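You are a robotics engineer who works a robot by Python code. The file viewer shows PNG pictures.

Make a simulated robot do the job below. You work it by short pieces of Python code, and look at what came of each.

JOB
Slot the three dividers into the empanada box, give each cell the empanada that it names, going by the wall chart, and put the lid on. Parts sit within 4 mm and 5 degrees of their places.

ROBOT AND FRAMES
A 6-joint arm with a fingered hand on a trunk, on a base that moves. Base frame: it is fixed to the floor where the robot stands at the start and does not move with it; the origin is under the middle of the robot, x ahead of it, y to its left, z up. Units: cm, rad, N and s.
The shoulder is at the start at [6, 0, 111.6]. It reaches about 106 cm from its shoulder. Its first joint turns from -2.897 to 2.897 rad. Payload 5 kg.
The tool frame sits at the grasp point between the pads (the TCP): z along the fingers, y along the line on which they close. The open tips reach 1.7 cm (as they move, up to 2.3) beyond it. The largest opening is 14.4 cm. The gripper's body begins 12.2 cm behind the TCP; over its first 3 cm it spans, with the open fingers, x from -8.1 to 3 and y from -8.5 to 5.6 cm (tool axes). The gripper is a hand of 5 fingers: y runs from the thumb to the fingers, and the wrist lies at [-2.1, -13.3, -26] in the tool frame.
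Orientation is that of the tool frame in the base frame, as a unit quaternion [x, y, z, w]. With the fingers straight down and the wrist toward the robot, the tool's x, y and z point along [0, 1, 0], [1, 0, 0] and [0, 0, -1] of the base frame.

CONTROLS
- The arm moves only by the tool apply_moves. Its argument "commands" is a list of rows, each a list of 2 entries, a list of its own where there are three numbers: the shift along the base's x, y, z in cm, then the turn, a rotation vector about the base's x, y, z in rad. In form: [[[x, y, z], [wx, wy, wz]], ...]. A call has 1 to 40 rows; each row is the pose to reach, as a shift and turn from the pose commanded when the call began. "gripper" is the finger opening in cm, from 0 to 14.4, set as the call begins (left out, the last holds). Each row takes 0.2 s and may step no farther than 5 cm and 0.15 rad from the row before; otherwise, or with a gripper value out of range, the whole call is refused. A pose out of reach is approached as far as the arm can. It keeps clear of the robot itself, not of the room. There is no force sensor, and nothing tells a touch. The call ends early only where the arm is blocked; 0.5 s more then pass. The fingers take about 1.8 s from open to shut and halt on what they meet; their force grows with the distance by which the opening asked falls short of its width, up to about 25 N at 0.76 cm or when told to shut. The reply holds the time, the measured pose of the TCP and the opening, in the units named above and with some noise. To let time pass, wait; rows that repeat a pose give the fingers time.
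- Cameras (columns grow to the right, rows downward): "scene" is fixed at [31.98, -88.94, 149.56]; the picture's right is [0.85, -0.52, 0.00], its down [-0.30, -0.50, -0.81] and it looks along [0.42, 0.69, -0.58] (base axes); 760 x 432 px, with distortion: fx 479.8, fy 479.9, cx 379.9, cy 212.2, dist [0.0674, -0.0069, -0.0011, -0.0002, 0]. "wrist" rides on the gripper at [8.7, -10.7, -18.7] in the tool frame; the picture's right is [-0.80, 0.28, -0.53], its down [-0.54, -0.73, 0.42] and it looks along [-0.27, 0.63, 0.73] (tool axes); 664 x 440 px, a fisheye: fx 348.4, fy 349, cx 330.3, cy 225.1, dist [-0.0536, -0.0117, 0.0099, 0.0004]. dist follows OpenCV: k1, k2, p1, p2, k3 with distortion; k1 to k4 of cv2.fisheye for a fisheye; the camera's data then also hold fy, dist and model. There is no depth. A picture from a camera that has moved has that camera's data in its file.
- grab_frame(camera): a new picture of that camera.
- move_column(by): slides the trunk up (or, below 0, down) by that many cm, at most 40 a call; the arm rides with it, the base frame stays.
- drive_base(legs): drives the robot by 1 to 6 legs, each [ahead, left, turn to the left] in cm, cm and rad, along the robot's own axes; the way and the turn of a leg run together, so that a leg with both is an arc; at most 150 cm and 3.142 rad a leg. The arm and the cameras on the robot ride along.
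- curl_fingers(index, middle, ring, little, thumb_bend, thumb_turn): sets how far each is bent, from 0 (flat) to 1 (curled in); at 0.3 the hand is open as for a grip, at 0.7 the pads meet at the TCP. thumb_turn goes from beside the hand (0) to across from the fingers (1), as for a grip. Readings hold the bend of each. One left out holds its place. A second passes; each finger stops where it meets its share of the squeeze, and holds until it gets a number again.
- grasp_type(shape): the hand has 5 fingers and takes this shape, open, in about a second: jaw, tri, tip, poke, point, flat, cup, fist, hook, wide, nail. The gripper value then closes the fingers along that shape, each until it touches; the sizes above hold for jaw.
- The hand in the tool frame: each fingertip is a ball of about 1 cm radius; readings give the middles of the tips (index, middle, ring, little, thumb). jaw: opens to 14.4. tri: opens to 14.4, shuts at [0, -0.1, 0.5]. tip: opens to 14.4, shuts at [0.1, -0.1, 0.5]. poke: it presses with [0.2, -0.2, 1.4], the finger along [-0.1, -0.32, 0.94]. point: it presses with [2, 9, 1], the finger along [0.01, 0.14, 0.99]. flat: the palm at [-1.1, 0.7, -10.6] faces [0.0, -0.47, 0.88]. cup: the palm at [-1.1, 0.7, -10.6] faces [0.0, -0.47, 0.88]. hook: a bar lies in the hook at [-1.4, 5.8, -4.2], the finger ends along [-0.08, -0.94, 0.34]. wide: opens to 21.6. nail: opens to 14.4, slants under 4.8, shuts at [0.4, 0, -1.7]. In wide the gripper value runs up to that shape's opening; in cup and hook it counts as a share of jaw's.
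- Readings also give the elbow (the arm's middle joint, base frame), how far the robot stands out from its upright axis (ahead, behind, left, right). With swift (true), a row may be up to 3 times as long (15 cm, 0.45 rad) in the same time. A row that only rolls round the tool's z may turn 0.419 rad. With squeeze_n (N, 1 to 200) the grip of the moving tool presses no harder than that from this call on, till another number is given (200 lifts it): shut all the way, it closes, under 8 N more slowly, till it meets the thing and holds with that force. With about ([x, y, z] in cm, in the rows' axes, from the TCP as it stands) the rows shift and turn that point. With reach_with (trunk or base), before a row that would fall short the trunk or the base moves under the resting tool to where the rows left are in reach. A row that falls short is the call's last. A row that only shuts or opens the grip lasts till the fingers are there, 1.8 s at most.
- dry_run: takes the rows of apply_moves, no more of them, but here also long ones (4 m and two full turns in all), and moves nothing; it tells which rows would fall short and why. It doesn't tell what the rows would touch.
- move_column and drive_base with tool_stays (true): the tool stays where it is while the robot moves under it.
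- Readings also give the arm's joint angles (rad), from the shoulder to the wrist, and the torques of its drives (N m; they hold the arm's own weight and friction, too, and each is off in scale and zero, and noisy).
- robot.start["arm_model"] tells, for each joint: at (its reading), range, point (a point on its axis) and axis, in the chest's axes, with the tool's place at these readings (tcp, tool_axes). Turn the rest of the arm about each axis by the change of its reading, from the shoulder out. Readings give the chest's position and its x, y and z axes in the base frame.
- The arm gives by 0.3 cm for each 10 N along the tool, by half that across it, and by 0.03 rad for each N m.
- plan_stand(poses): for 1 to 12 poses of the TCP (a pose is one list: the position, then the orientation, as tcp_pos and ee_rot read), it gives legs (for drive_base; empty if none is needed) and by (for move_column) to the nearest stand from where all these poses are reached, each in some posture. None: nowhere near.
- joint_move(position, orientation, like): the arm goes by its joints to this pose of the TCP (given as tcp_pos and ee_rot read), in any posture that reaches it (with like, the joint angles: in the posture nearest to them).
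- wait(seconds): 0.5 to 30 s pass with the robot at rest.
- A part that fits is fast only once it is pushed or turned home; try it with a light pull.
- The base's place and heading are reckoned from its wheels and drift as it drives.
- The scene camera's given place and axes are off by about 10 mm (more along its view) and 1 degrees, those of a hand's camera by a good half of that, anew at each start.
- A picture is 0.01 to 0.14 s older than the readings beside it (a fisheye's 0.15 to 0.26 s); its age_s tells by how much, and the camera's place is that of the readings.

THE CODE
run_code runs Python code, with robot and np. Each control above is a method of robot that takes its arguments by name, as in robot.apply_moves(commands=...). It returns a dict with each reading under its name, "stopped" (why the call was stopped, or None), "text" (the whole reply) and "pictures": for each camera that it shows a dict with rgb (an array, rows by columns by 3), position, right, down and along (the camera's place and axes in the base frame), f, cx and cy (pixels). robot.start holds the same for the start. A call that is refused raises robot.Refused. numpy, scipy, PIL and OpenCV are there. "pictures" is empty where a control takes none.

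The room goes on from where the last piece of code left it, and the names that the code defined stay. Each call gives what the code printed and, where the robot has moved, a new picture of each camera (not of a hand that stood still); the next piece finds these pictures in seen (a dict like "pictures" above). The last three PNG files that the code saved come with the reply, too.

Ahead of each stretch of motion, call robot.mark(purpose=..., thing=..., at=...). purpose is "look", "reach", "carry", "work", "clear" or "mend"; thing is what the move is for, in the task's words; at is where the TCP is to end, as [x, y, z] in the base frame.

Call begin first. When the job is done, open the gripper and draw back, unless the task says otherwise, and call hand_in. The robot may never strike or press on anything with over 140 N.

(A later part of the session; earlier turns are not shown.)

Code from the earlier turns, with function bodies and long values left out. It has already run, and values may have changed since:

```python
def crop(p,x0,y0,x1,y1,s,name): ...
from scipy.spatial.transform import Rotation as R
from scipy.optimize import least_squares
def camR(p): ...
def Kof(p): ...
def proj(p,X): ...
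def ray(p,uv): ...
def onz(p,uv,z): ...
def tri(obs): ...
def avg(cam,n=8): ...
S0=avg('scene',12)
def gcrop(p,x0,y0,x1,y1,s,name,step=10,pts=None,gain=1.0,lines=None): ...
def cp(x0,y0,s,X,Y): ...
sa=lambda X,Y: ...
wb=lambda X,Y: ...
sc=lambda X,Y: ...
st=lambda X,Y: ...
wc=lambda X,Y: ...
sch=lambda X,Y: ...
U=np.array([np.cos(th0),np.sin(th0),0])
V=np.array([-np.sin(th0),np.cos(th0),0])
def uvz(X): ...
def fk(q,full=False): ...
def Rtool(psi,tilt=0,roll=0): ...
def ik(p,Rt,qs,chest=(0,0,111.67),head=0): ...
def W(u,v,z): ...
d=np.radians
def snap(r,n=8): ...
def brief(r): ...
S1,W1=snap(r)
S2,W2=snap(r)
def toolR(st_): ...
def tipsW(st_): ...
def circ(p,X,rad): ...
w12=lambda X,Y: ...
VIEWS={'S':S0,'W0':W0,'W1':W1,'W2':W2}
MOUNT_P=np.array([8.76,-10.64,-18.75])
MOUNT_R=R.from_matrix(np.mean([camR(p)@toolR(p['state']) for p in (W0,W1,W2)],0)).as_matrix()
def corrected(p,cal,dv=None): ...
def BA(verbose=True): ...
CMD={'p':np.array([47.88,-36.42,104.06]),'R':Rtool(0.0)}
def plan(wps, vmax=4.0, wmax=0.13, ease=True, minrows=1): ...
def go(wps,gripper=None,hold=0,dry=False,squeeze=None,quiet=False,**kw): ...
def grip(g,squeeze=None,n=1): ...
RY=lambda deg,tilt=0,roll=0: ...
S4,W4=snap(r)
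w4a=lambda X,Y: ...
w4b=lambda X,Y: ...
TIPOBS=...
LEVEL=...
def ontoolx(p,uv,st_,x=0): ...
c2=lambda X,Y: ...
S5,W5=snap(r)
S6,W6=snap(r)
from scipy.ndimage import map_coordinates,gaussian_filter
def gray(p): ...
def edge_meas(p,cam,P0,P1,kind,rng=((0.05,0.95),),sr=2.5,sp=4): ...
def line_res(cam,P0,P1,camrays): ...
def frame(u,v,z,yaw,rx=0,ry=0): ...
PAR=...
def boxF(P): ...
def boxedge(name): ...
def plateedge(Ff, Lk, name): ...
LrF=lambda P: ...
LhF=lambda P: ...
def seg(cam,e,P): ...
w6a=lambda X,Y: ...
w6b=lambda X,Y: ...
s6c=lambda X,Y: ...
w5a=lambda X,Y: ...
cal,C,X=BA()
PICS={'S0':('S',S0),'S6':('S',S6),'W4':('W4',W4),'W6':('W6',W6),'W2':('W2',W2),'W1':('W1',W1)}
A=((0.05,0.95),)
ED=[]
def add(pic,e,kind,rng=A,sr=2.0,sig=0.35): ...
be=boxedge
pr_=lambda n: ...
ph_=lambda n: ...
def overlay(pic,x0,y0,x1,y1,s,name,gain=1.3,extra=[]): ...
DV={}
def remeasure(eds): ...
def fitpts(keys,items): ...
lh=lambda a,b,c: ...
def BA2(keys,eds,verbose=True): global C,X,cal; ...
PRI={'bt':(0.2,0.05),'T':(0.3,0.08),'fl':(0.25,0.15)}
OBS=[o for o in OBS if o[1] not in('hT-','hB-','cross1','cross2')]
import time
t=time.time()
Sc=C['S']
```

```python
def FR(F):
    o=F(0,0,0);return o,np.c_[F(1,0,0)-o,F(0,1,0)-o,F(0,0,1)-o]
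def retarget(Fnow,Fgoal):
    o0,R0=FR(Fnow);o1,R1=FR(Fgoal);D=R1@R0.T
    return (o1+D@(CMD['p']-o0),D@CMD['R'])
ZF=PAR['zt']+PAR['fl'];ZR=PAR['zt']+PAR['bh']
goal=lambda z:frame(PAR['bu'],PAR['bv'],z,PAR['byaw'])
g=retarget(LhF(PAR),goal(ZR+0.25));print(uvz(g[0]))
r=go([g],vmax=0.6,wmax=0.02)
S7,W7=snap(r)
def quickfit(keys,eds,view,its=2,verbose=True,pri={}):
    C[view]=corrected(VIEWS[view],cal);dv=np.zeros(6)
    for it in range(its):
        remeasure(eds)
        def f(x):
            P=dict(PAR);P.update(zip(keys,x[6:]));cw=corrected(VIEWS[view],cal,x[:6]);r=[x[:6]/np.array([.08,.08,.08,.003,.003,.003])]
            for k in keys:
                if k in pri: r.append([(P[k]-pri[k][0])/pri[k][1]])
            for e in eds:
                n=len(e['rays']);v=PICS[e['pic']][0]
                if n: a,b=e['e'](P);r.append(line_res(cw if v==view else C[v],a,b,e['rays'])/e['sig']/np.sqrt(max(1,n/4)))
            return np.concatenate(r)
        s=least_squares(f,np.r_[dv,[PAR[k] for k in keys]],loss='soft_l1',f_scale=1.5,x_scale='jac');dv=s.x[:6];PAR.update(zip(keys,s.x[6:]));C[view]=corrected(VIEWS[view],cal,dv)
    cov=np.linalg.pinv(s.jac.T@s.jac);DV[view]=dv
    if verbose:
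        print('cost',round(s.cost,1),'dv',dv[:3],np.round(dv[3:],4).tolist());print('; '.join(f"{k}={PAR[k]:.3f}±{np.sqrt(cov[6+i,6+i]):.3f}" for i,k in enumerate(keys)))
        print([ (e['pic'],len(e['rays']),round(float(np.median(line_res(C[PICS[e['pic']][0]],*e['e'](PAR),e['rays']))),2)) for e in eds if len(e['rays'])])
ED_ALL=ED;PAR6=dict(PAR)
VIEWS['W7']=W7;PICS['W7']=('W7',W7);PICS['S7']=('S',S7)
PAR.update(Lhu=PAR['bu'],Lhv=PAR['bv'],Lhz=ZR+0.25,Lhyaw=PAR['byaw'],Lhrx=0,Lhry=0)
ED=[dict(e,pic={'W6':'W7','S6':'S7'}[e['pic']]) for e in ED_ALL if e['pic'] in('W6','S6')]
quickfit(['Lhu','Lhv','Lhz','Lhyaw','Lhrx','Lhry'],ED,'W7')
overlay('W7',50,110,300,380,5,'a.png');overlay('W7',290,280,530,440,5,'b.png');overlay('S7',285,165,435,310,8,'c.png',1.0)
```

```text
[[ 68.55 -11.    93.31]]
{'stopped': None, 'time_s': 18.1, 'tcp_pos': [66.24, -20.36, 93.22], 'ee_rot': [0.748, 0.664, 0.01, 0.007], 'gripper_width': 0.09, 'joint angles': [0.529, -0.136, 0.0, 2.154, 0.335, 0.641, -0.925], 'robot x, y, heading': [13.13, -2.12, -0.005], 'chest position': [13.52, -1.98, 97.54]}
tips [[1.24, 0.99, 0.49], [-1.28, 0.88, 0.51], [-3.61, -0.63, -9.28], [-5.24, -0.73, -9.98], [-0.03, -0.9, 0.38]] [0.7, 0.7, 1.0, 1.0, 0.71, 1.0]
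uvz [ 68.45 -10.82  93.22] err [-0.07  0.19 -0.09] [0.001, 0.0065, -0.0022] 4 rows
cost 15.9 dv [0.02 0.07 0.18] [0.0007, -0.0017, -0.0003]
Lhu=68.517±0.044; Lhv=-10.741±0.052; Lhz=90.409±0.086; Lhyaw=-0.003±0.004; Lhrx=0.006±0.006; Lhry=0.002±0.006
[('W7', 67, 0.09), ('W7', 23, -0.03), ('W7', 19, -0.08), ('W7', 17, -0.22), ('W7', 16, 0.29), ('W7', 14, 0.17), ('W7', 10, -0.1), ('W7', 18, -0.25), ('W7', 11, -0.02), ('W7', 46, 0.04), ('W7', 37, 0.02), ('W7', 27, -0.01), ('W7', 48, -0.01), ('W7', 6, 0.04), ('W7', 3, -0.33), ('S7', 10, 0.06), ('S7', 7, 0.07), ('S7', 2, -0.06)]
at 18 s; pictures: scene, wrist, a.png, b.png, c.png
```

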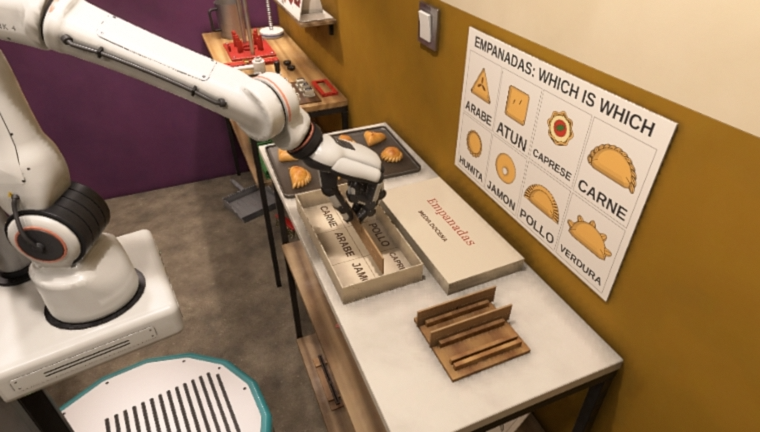

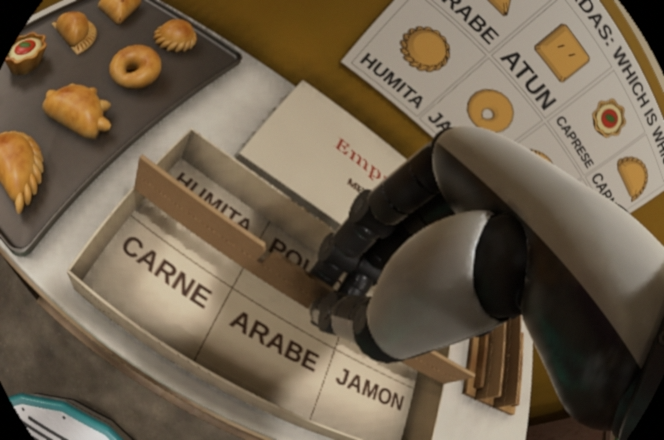

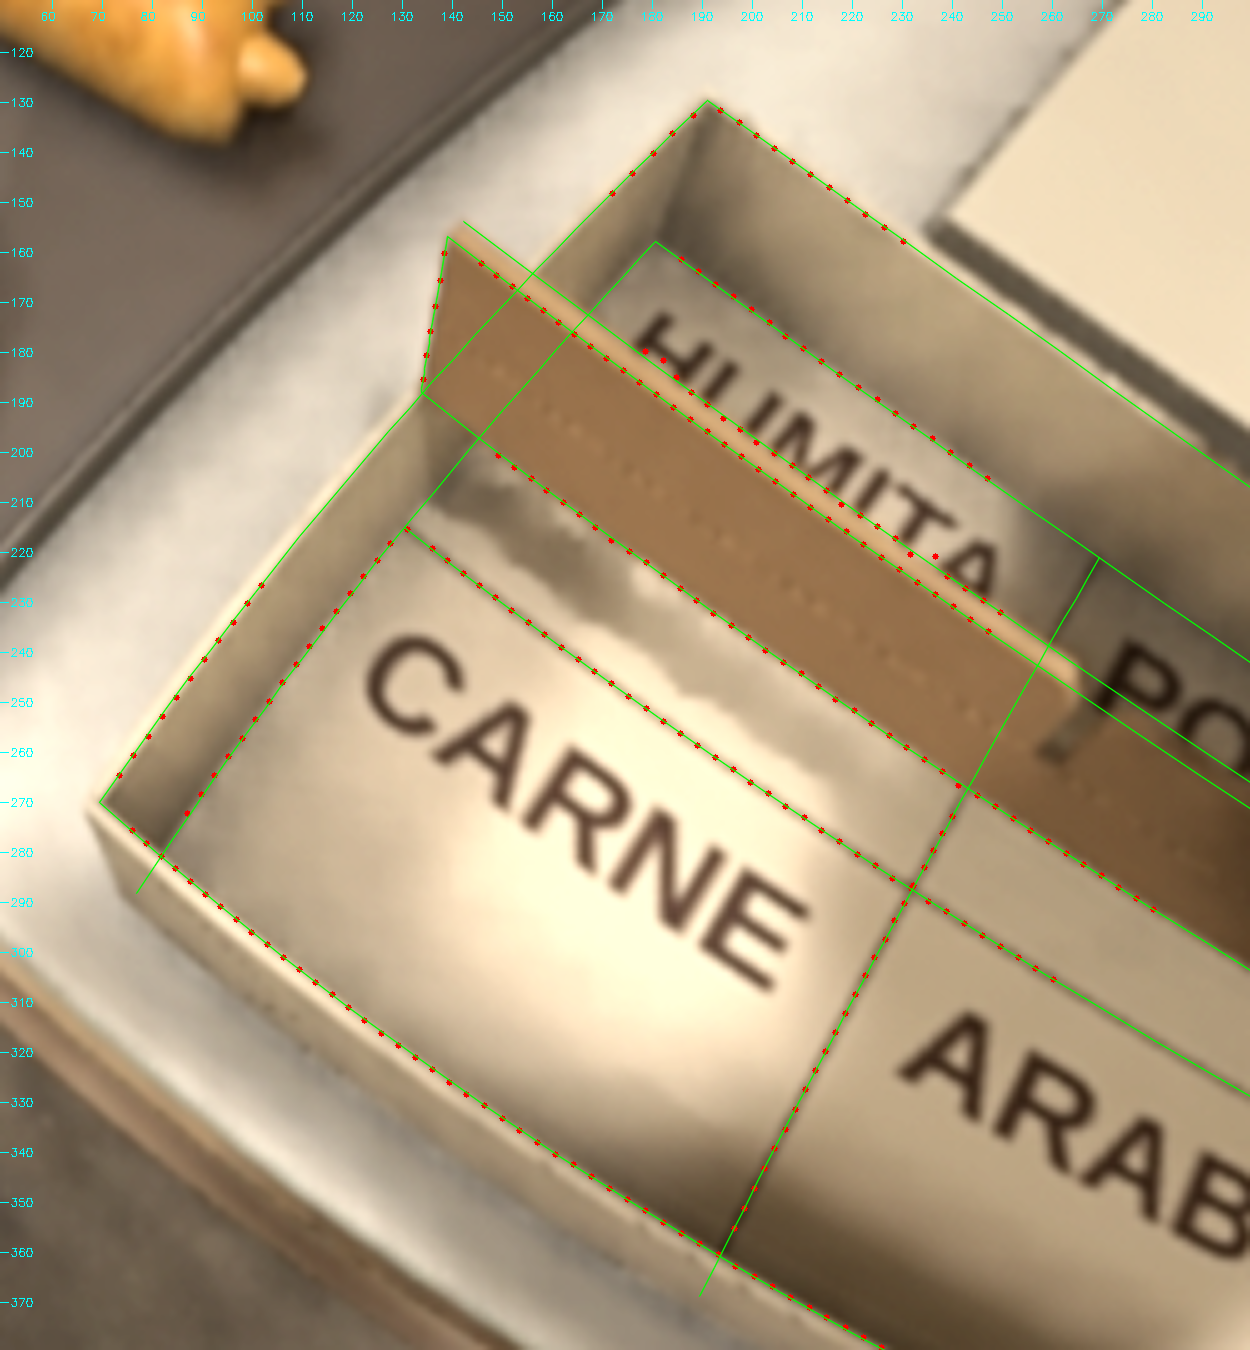

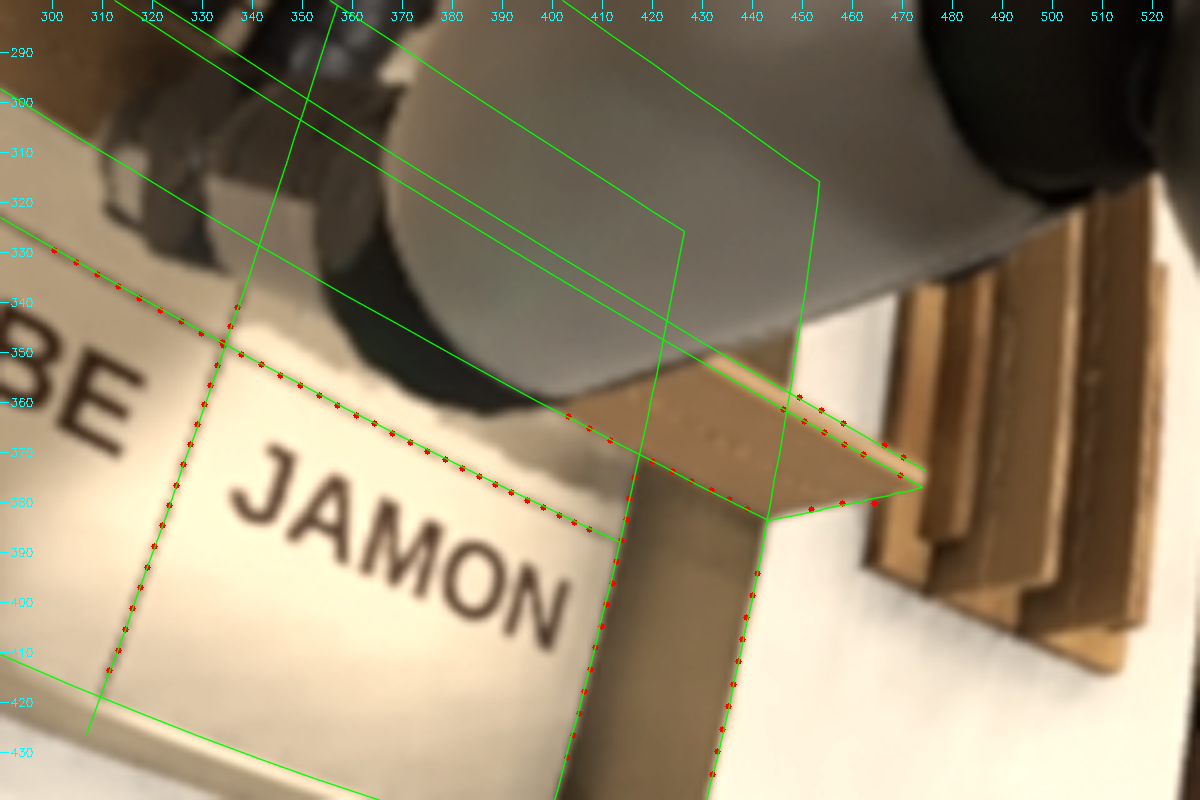

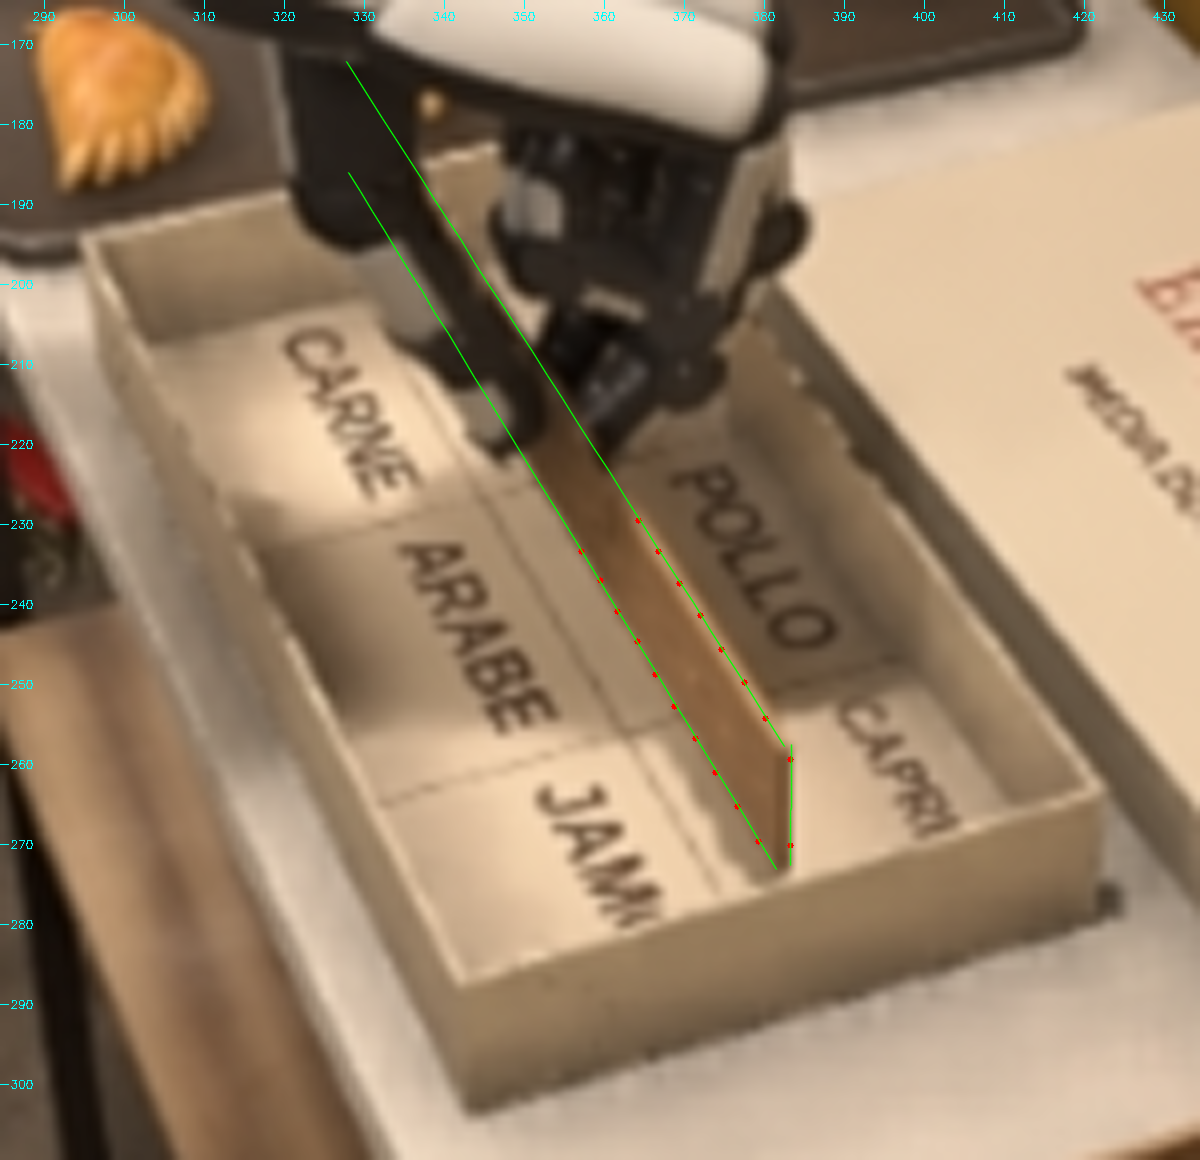

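```python
g=retarget(LhF(PAR),goal(ZF+0.02))
g1=(np.r_[g[0][:2],CMD['p'][2]-0.3],g[1])
r=go([g1,g],vmax=0.7,wmax=0.02)
S8,W8=snap(r)
VIEWS['W8']=W8;PICS['W8']=('W8',W8);PICS['S8']=('S',S8)
PAR.update(Lhu=PAR['bu'],Lhv=PAR['bv'],Lhz=ZF+0.05,Lhyaw=PAR['byaw'],Lhrx=0,Lhry=0)
ED=[]
add('W8',be('c1'),'dark',((0.08,0.45),),3);add('W8',be('c2'),'dark',((0.08,0.45),),3)
add('W8',be('L_fl'),'step',((0.1,0.45),),3,0.6);add('W8',be('L_in'),'step',((0.03,0.25),(0.7,0.97)),2.5,0.5);add('W8',be('R_fl'),'step',((0.15,0.45),),3);add('W8',be('R_in'),'step',((0.2,0.45),),3)
add('W8',be('F_fl'),'step',((0.02,0.2),),3,0.6);add('W8',be('F_in'),'step',((0.01,0.15),),2.5,0.6);add('W8',be('N_in'),'step',((0.02,0.4),),2.5)
add('W8',ph_('top_m'),'step',((0.02,0.28),(0.85,0.98)),2.5);add('W8',ph_('top_p'),'step',((0.1,0.28),(0.88,0.98)),2);add('W8',ph_('bot_m'),'step',((0.05,0.42),(0.82,0.98)),2.5);add('W8',ph_('e+_m'),'step',((0.1,0.9),),2.5)
add('S8',ph_('bot_m'),'step',((0.6,0.8),),2);add('S8',ph_('top_c'),'bright',((0.72,0.92),),1.5)
quickfit(['Lhu','Lhv','Lhz','Lhyaw','Lhrx','Lhry'],ED,'W8');print(ZF)
overlay('W8',50,90,300,380,4.5,'a.png');overlay('W8',290,280,530,440,5,'b.png');overlay('S8',285,165,435,310,8,'c.png',1.0)
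```

```text
{'stopped': None, 'time_s': 20.1, 'tcp_pos': [66.35, -20.53, 89.2], 'ee_rot': [0.748, 0.664, 0.011, 0.013], 'gripper_width': 0.09, 'joint angles': [0.529, -0.089, 0.0, 2.217, 0.48, 0.522, -1.025], 'robot x, y, heading': [13.13, -2.12, -0.005], 'chest position': [13.52, -1.98, 97.54]}
tips [[1.24, 0.99, 0.49], [-1.28, 0.88, 0.51], [-3.61, -0.63, -9.28], [-5.24, -0.73, -9.98], [-0.03, -0.9, 0.38]] [0.7, 0.7, 1.0, 1.0, 0.71, 1.0]
uvz [ 68.58 -10.98  89.2 ] err [0.03 0.03 0.09] [-0.0004, -0.0016, -0.0026] 8 rows
cost 11.5 dv [ 0.13 -0.04  0.01] [0.0001, 0.0004, -0.0005]
Lhu=68.583±0.110; Lhv=-10.784±0.116; Lhz=86.313±0.229; Lhyaw=0.000±0.008; Lhrx=0.004±0.013; Lhry=-0.005±0.011
[('W8', 19, -0.08), ('W8', 17, -0.04), ('W8', 18, -0.2), ('W8', 25, 0.2), ('W8', 10, 0.25), ('W8', 10, -0.16), ('W8', 16, -0.26), ('W8', 13, 0.04), ('W8', 56, 0.08), ('W8', 37, 0.06), ('W8', 27, -0.12), ('W8', 49, -0.04), ('W8', 6, 0.03), ('S8', 5, -0.05), ('S8', 3, 0.01)]
86.18996241548007
at 20 s; pictures: scene, wrist, a.png, b.png, c.png
```

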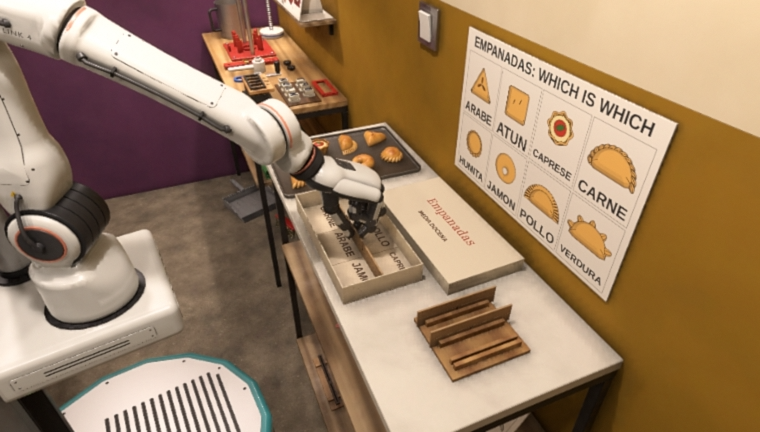

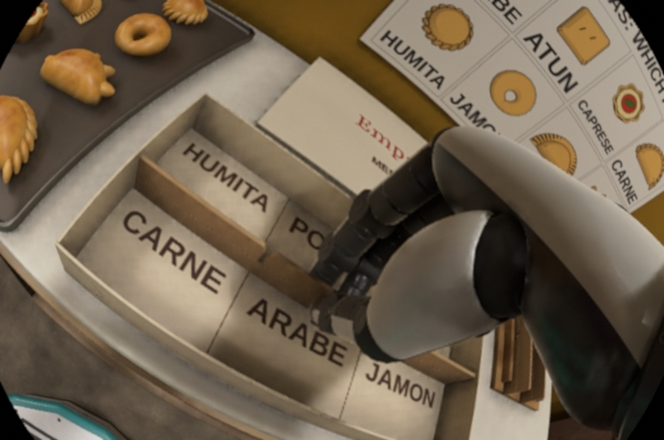

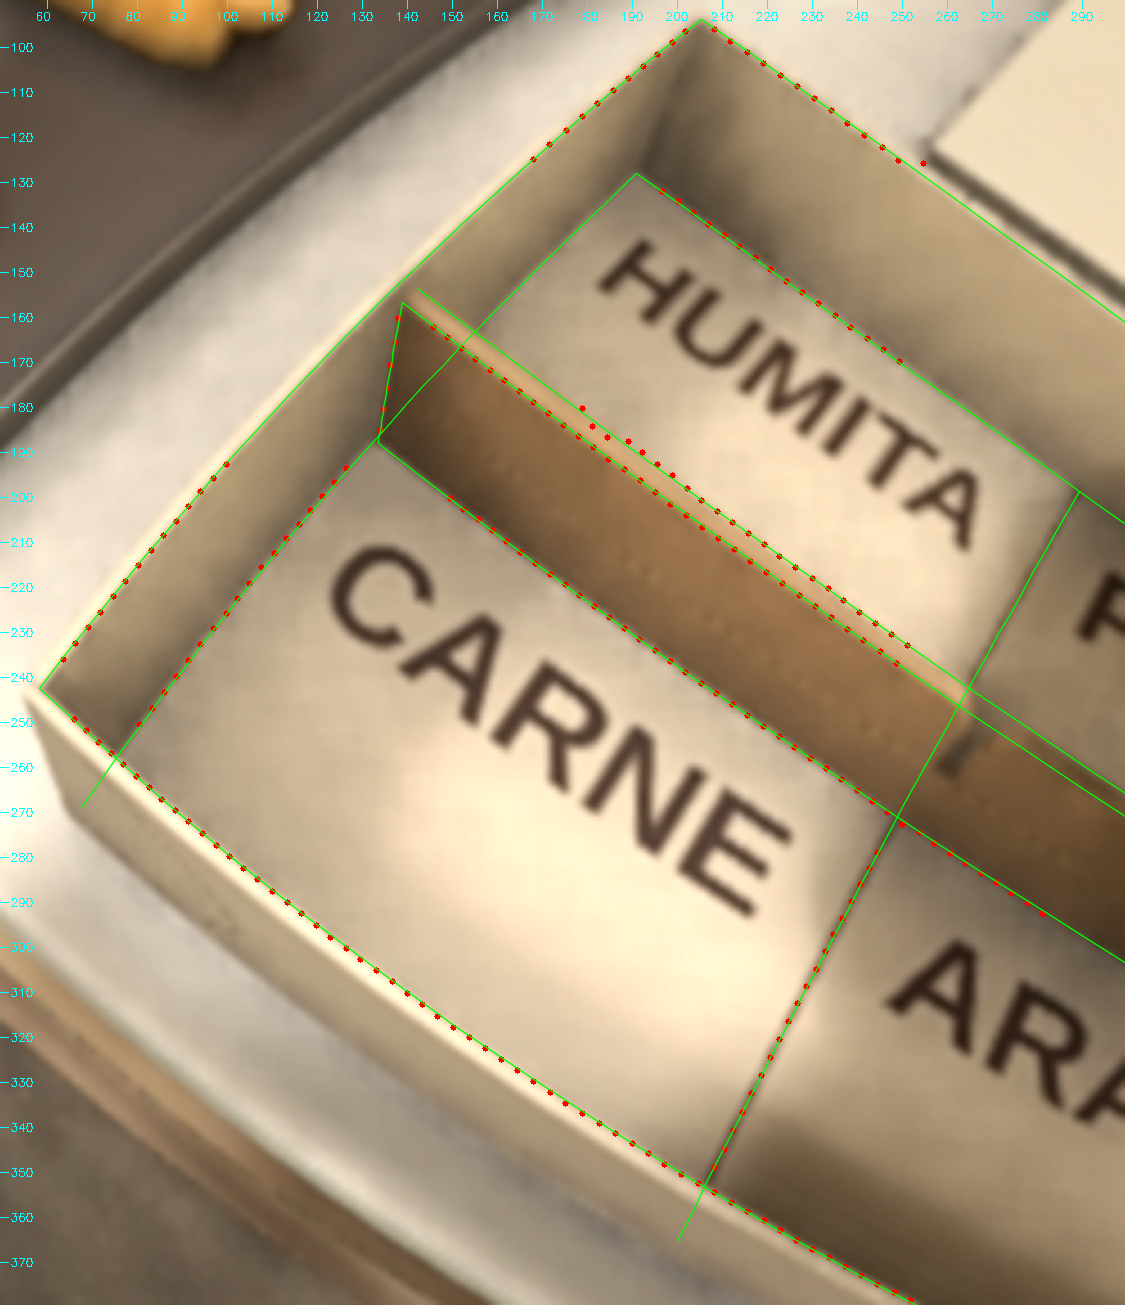

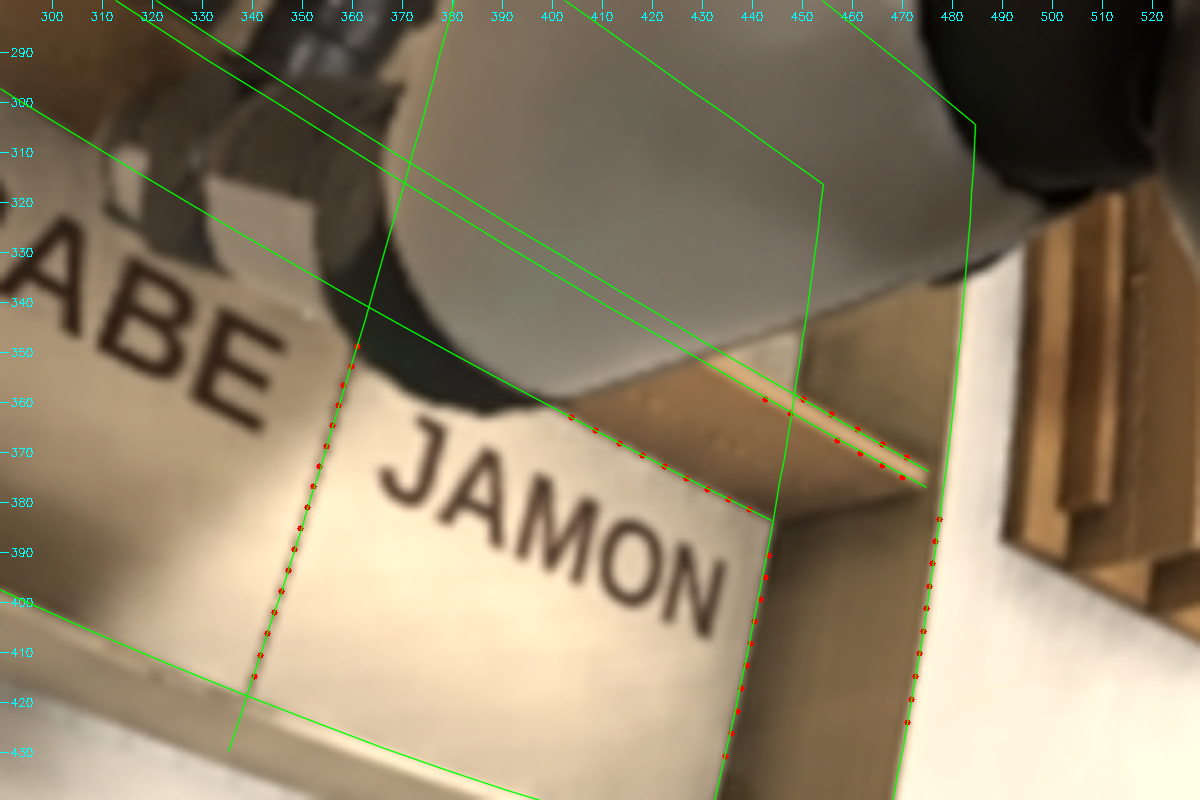

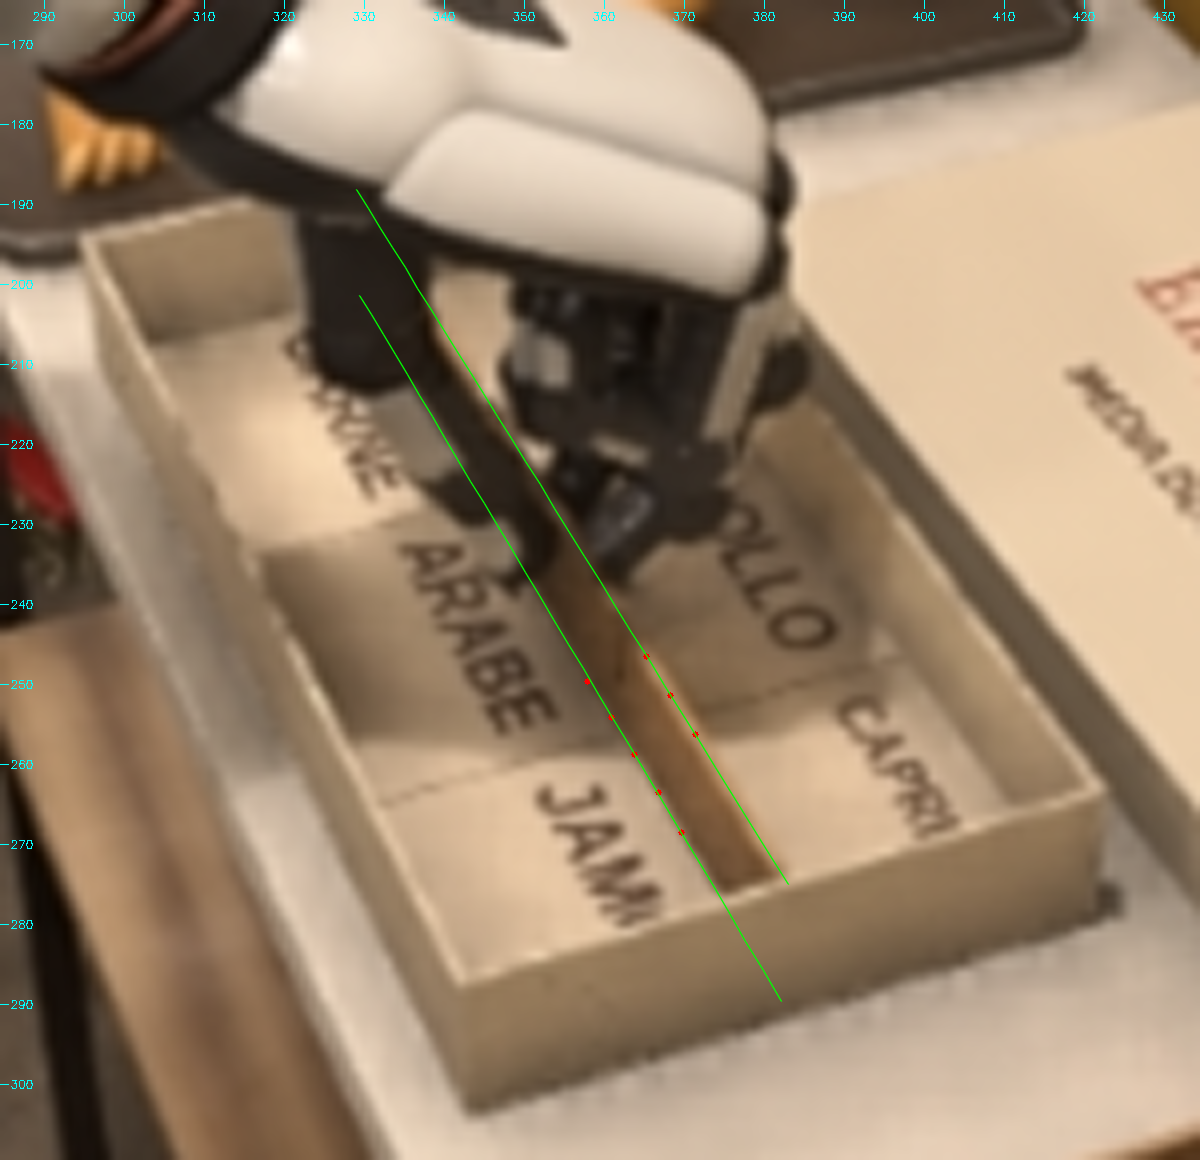

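```python
r=go([(CMD['p']+np.array([0,0,-0.13])-0.03*U,CMD['R'])],quiet=True)
robot.mark(purpose='clear',thing='long divider',at=(CMD['p']+[0,0,5]).round(1).tolist())
r=grip(2.0)
S9,W9=snap(r,4)
gcrop(W9,50,90,500,440,3,'a.png',gain=1.3,lines=[seg(corrected(W9,cal),ph_(n),PAR) for n in('top_m','bot_m')])
```

```text
{'stopped': None, 'time_s': 22.3, 'tcp_pos': [66.4, -20.49, 89.12], 'ee_rot': [0.747, 0.664, 0.011, 0.012], 'gripper_width': 2.08, 'joint angles': [0.531, -0.089, 0.0, 2.222, 0.489, 0.518, -1.031], 'robot x, y, heading': [13.12, -2.12, -0.005], 'chest position': [13.52, -1.98, 97.54]}
tips [[1.34, 1.99, 0.47], [-1.23, 2.0, 0.48], [-3.51, -1.0, -8.19], [-5.3, -1.19, -8.86], [0.02, -2.04, 0.42]] [0.65, 0.65, 0.97, 0.97, 0.64, 1.0]
at 22 s; pictures: scene, wrist, a.png
```

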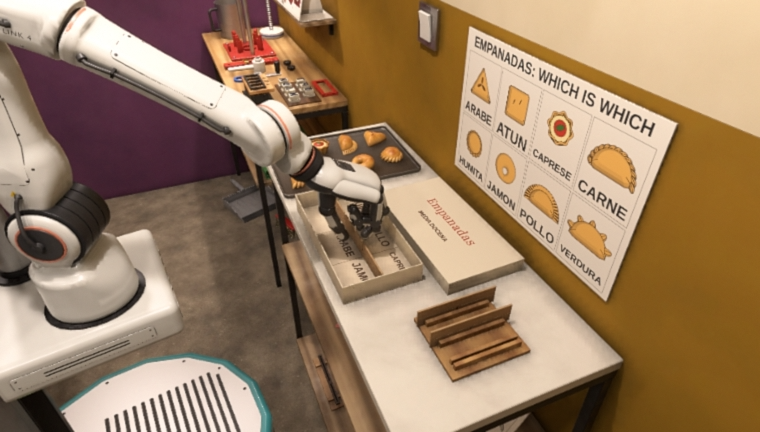

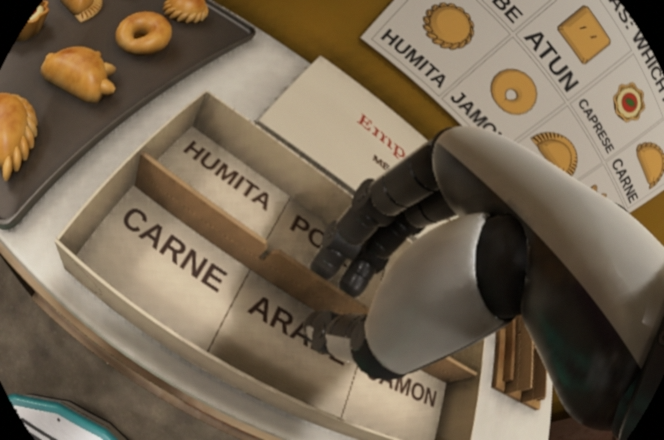

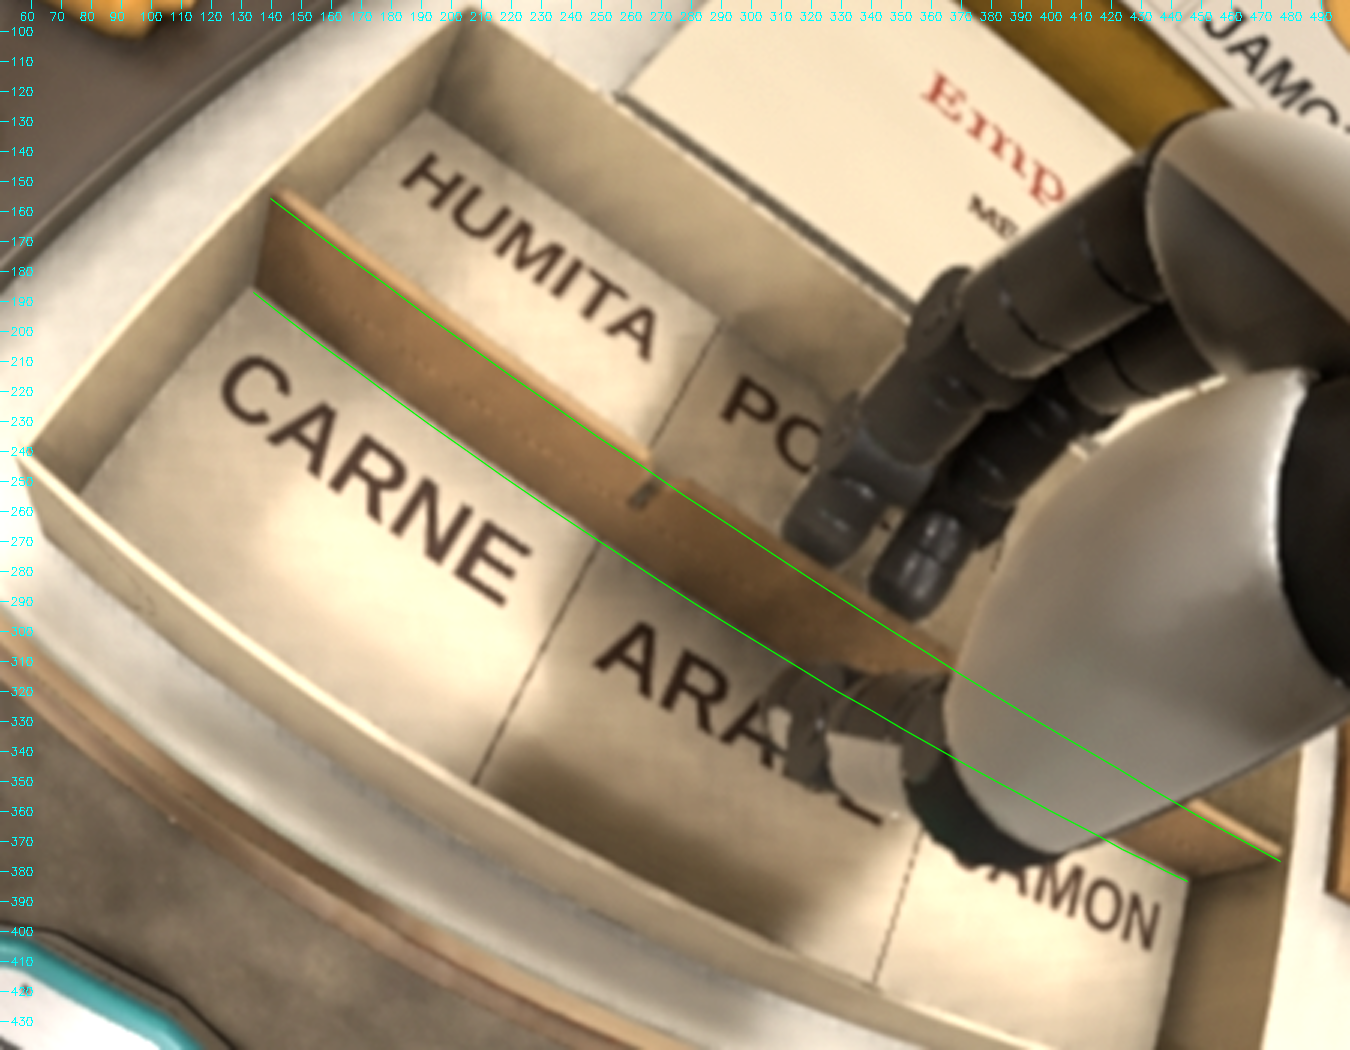

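```python
print({k:uvz(X[k])[0] for k in('s2tF','s2tN','s1tF','LtF','LtN')})
print(uvz(onz(Sc,sc(190,260),90.36)))
def multi(parts,gripper=None,squeeze=None,quiet=False,dry=False):
    # parts: list of (wps, kwargs); rows are all relative to the pose at the call's start
    p0,R0=CMD['p'].copy(),CMD['R'].copy();rows=[]
    for wps,kw in parts:
        pa,Ra=CMD['p'],CMD['R']
        for a,b in plan(wps,**kw):
            rows.append([(pa+np.array(a)-p0).round(3).tolist(),R.from_matrix(R.from_rotvec(b).as_matrix()@Ra@R0.T).as_rotvec().round(5).tolist()])
        CMD['p']=np.array(wps[-1][0],float);CMD['R']=wps[-1][1]
    t=robot.dry_run(commands=rows)['text']
    if dry or not t.startswith('every row is in reach'):
        print(len(rows),t);CMD['p'],CMD['R']=p0,R0
        if not dry: raise RuntimeError('not reachable')
        return
    a={'commands':rows}
    if gripper is not None:a['gripper']=gripper
    if squeeze is not None:a['squeeze_n']=squeeze
    try: r=robot.apply_moves(**a)
    except Exception:
        CMD['p'],CMD['R']=p0,R0;raise
    if r['stopped']: print('STOPPED',r['stopped'],r['text']);raise RuntimeError('stopped')
    if not quiet:
        brief(r);print('uvz',uvz(np.array(r['tcp_pos']))[0],'err',np.array(r['tcp_pos'])-CMD['p'],np.round(R.from_matrix(toolR(r)@CMD['R'].T).as_rotvec(),4).tolist(),len(rows),'rows')
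    return r
s2v=float(np.mean([uvz(X[k])[0][1] for k in('s2tF','s2tN')]));s2u=float(np.mean([uvz(X[k])[0][0] for k in('s2tF','s2tN')]))
gp=W(s2u-3.75,s2v,89.8)
robot.mark(purpose='reach',thing='first short divider',at=gp.round(1).tolist())
up=lambda h:(CMD['p']+np.array([0,0,h]),CMD['R'])
r=multi([([up(3.4)],dict(vmax=1.5,ease=False)),([(W(68.9,-13.5,95),RY(-7)),(W(72.5,-34,96),RY(-72)),(gp+[0,0,3.4],RY(-90.1))],dict(vmax=4,wmax=0.135)),([(gp,RY(-90.1))],dict(vmax=1.3))])
S10,W10=snap(r,4)
gcrop(W10,100,150,500,440,3.5,'a.png',gain=1.7,pts=proj(corrected(W10,cal),tipsW(r)))
```

```text
{'s2tF': array([ 84.84, -40.76,  90.32]), 's2tN': array([ 70.07, -40.7 ,  90.32]), 's1tF': array([ 84.95, -36.12,  90.31]), 'LtF': array([ 92.62, -45.29,  90.32]), 'LtN': array([ 62.26, -45.23,  90.32])}
[[ 70.09 -36.33  90.36]]
{'stopped': None, 'time_s': 27.5, 'tcp_pos': [67.3, -50.75, 89.73], 'ee_rot': [0.998, -0.07, 0.0, -0.002], 'gripper_width': 2.09, 'joint angles': [0.639, 0.473, 0.0, 1.473, -1.002, 1.148, 1.093], 'robot x, y, heading': [13.13, -2.12, -0.005], 'chest position': [13.55, -2.08, 97.57]}
tips [[1.34, 1.99, 0.47], [-1.23, 2.0, 0.48], [-3.48, -1.0, -7.92], [-5.21, -1.3, -8.81], [0.02, -2.04, 0.42]] [0.65, 0.65, 0.95, 0.96, 0.64, 1.0]
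uvz [ 73.78 -40.76  89.73] err [ 0.07 -0.04 -0.07] [0.004, -0.0003, 0.0031] 22 rows
at 28 s; pictures: scene, wrist, a.png
```

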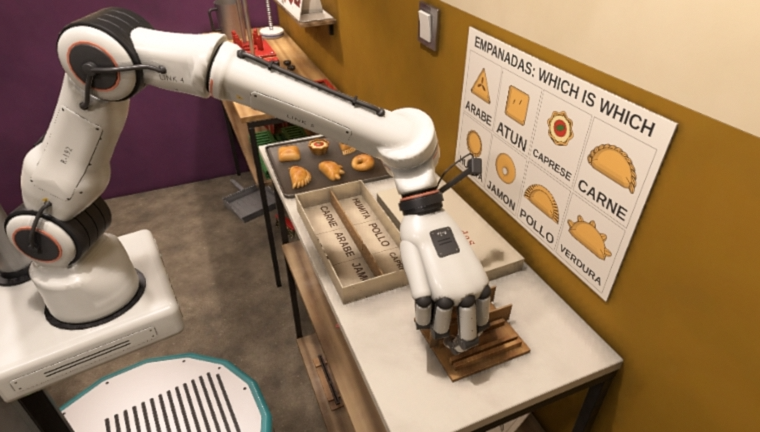

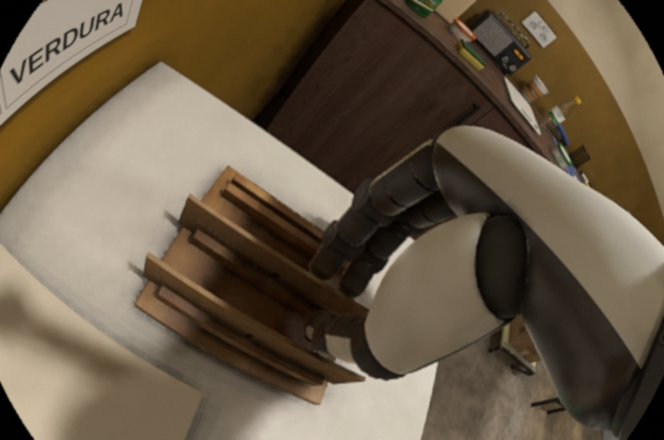

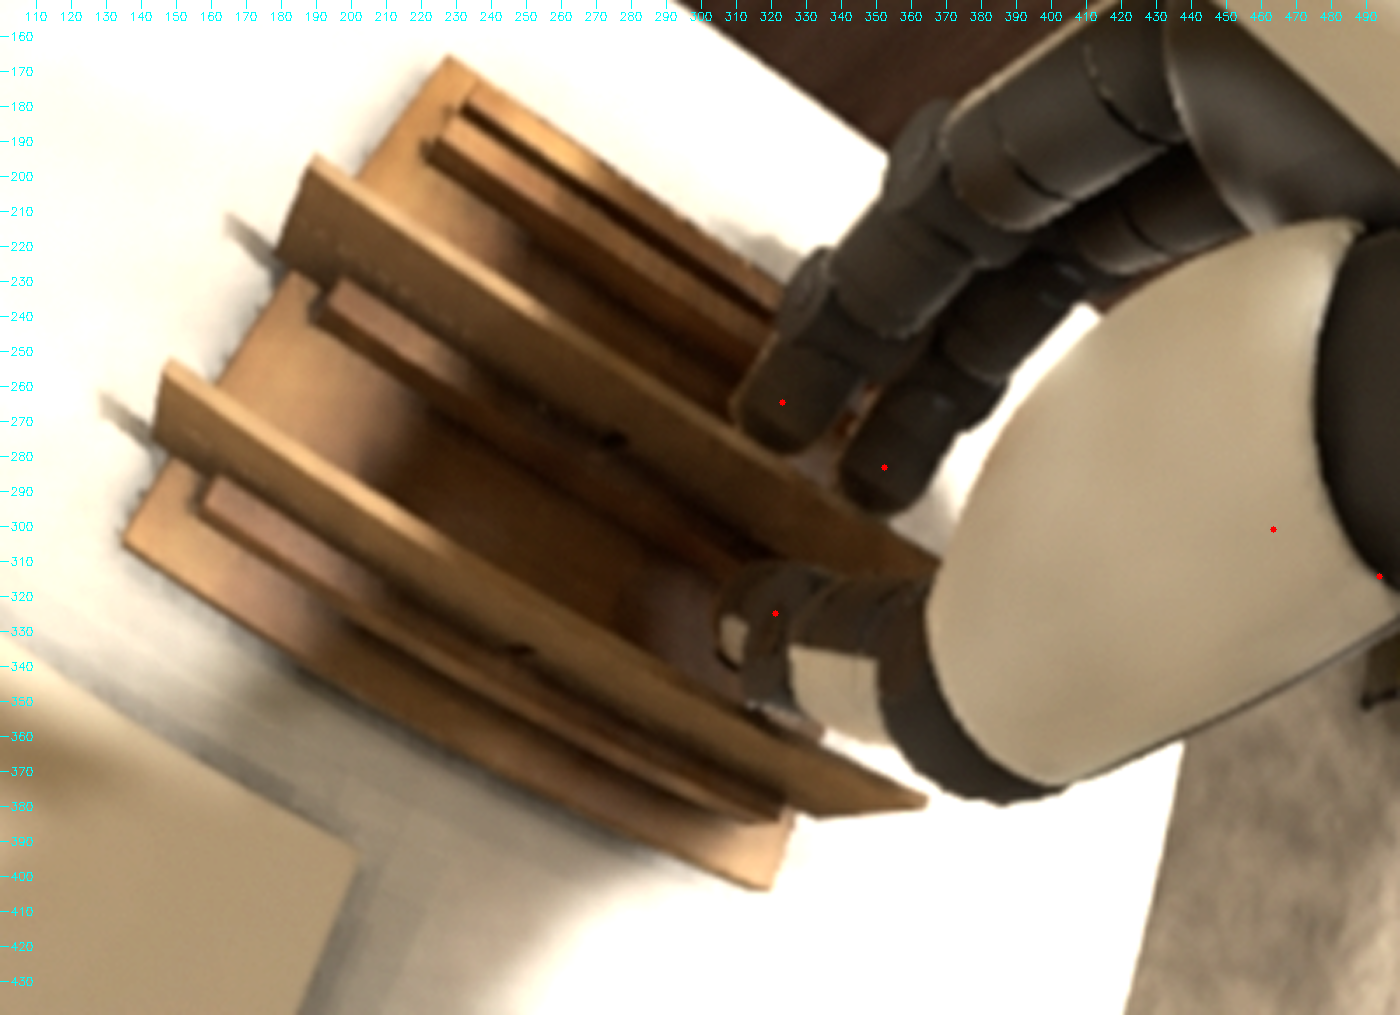

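```python
r=grip(0,squeeze=18)
S11,W11=snap(r,4)
tv=PAR['bv']+PAR['cl'];tu=PAR['bu']-3.75
robot.mark(purpose='carry',thing='first short divider',at=W(tu,tv,89.2).round(1).tolist())
r=multi([([up(3.6)],dict(vmax=1.3,ease=False)),([(W(73.2,-38.5,95.3),RY(-90.1)),(W(67,-13,95.8),RY(-90.1)),(W(tu,tv,93.9),RY(-90.1))],dict(vmax=4))])
S12,W12=snap(r)
gcrop(W12,100,130,500,440,3.5,'a.png',gain=1.4)
gcrop(S12,285,165,435,310,8,'c.png',gain=1.2)
```

```text
{'stopped': None, 'time_s': 29.2, 'tcp_pos': [67.25, -50.73, 89.78], 'ee_rot': [0.998, -0.07, -0.001, -0.001], 'gripper_width': 0.06, 'joint angles': [0.637, 0.469, 0.0, 1.477, -1.004, 1.147, 1.094], 'robot x, y, heading': [13.13, -2.12, -0.005], 'chest position': [13.55, -2.09, 97.57]}
tips [[1.26, 0.93, 0.49], [-1.19, 0.92, 0.48], [-3.49, -0.97, -8.52], [-5.13, -1.01, -9.44], [-0.05, -0.96, 0.41]] [0.7, 0.7, 0.98, 1.0, 0.7, 1.0]
{'stopped': None, 'time_s': 33.1, 'tcp_pos': [63.37, -14.59, 94.05], 'ee_rot': [0.998, -0.07, -0.001, -0.001], 'gripper_width': 0.04, 'joint angles': [-0.017, 0.014, 0.0, 1.965, -1.127, 1.597, 1.47], 'robot x, y, heading': [13.13, -2.12, -0.005], 'chest position': [13.6, -1.87, 97.5]}
tips [[1.26, 0.93, 0.49], [-1.19, 0.92, 0.48], [-3.58, -0.62, -9.29], [-5.18, -0.76, -10.05], [-0.05, -0.96, 0.41]] [0.7, 0.7, 1.0, 1.0, 0.7, 1.0]
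uvz [64.79 -5.52 94.05] err [0.03 0.12 0.15] [0.0021, 0.0019, 0.0031] 14 rows
at 33 s; pictures: scene, wrist, a.png, c.png
```

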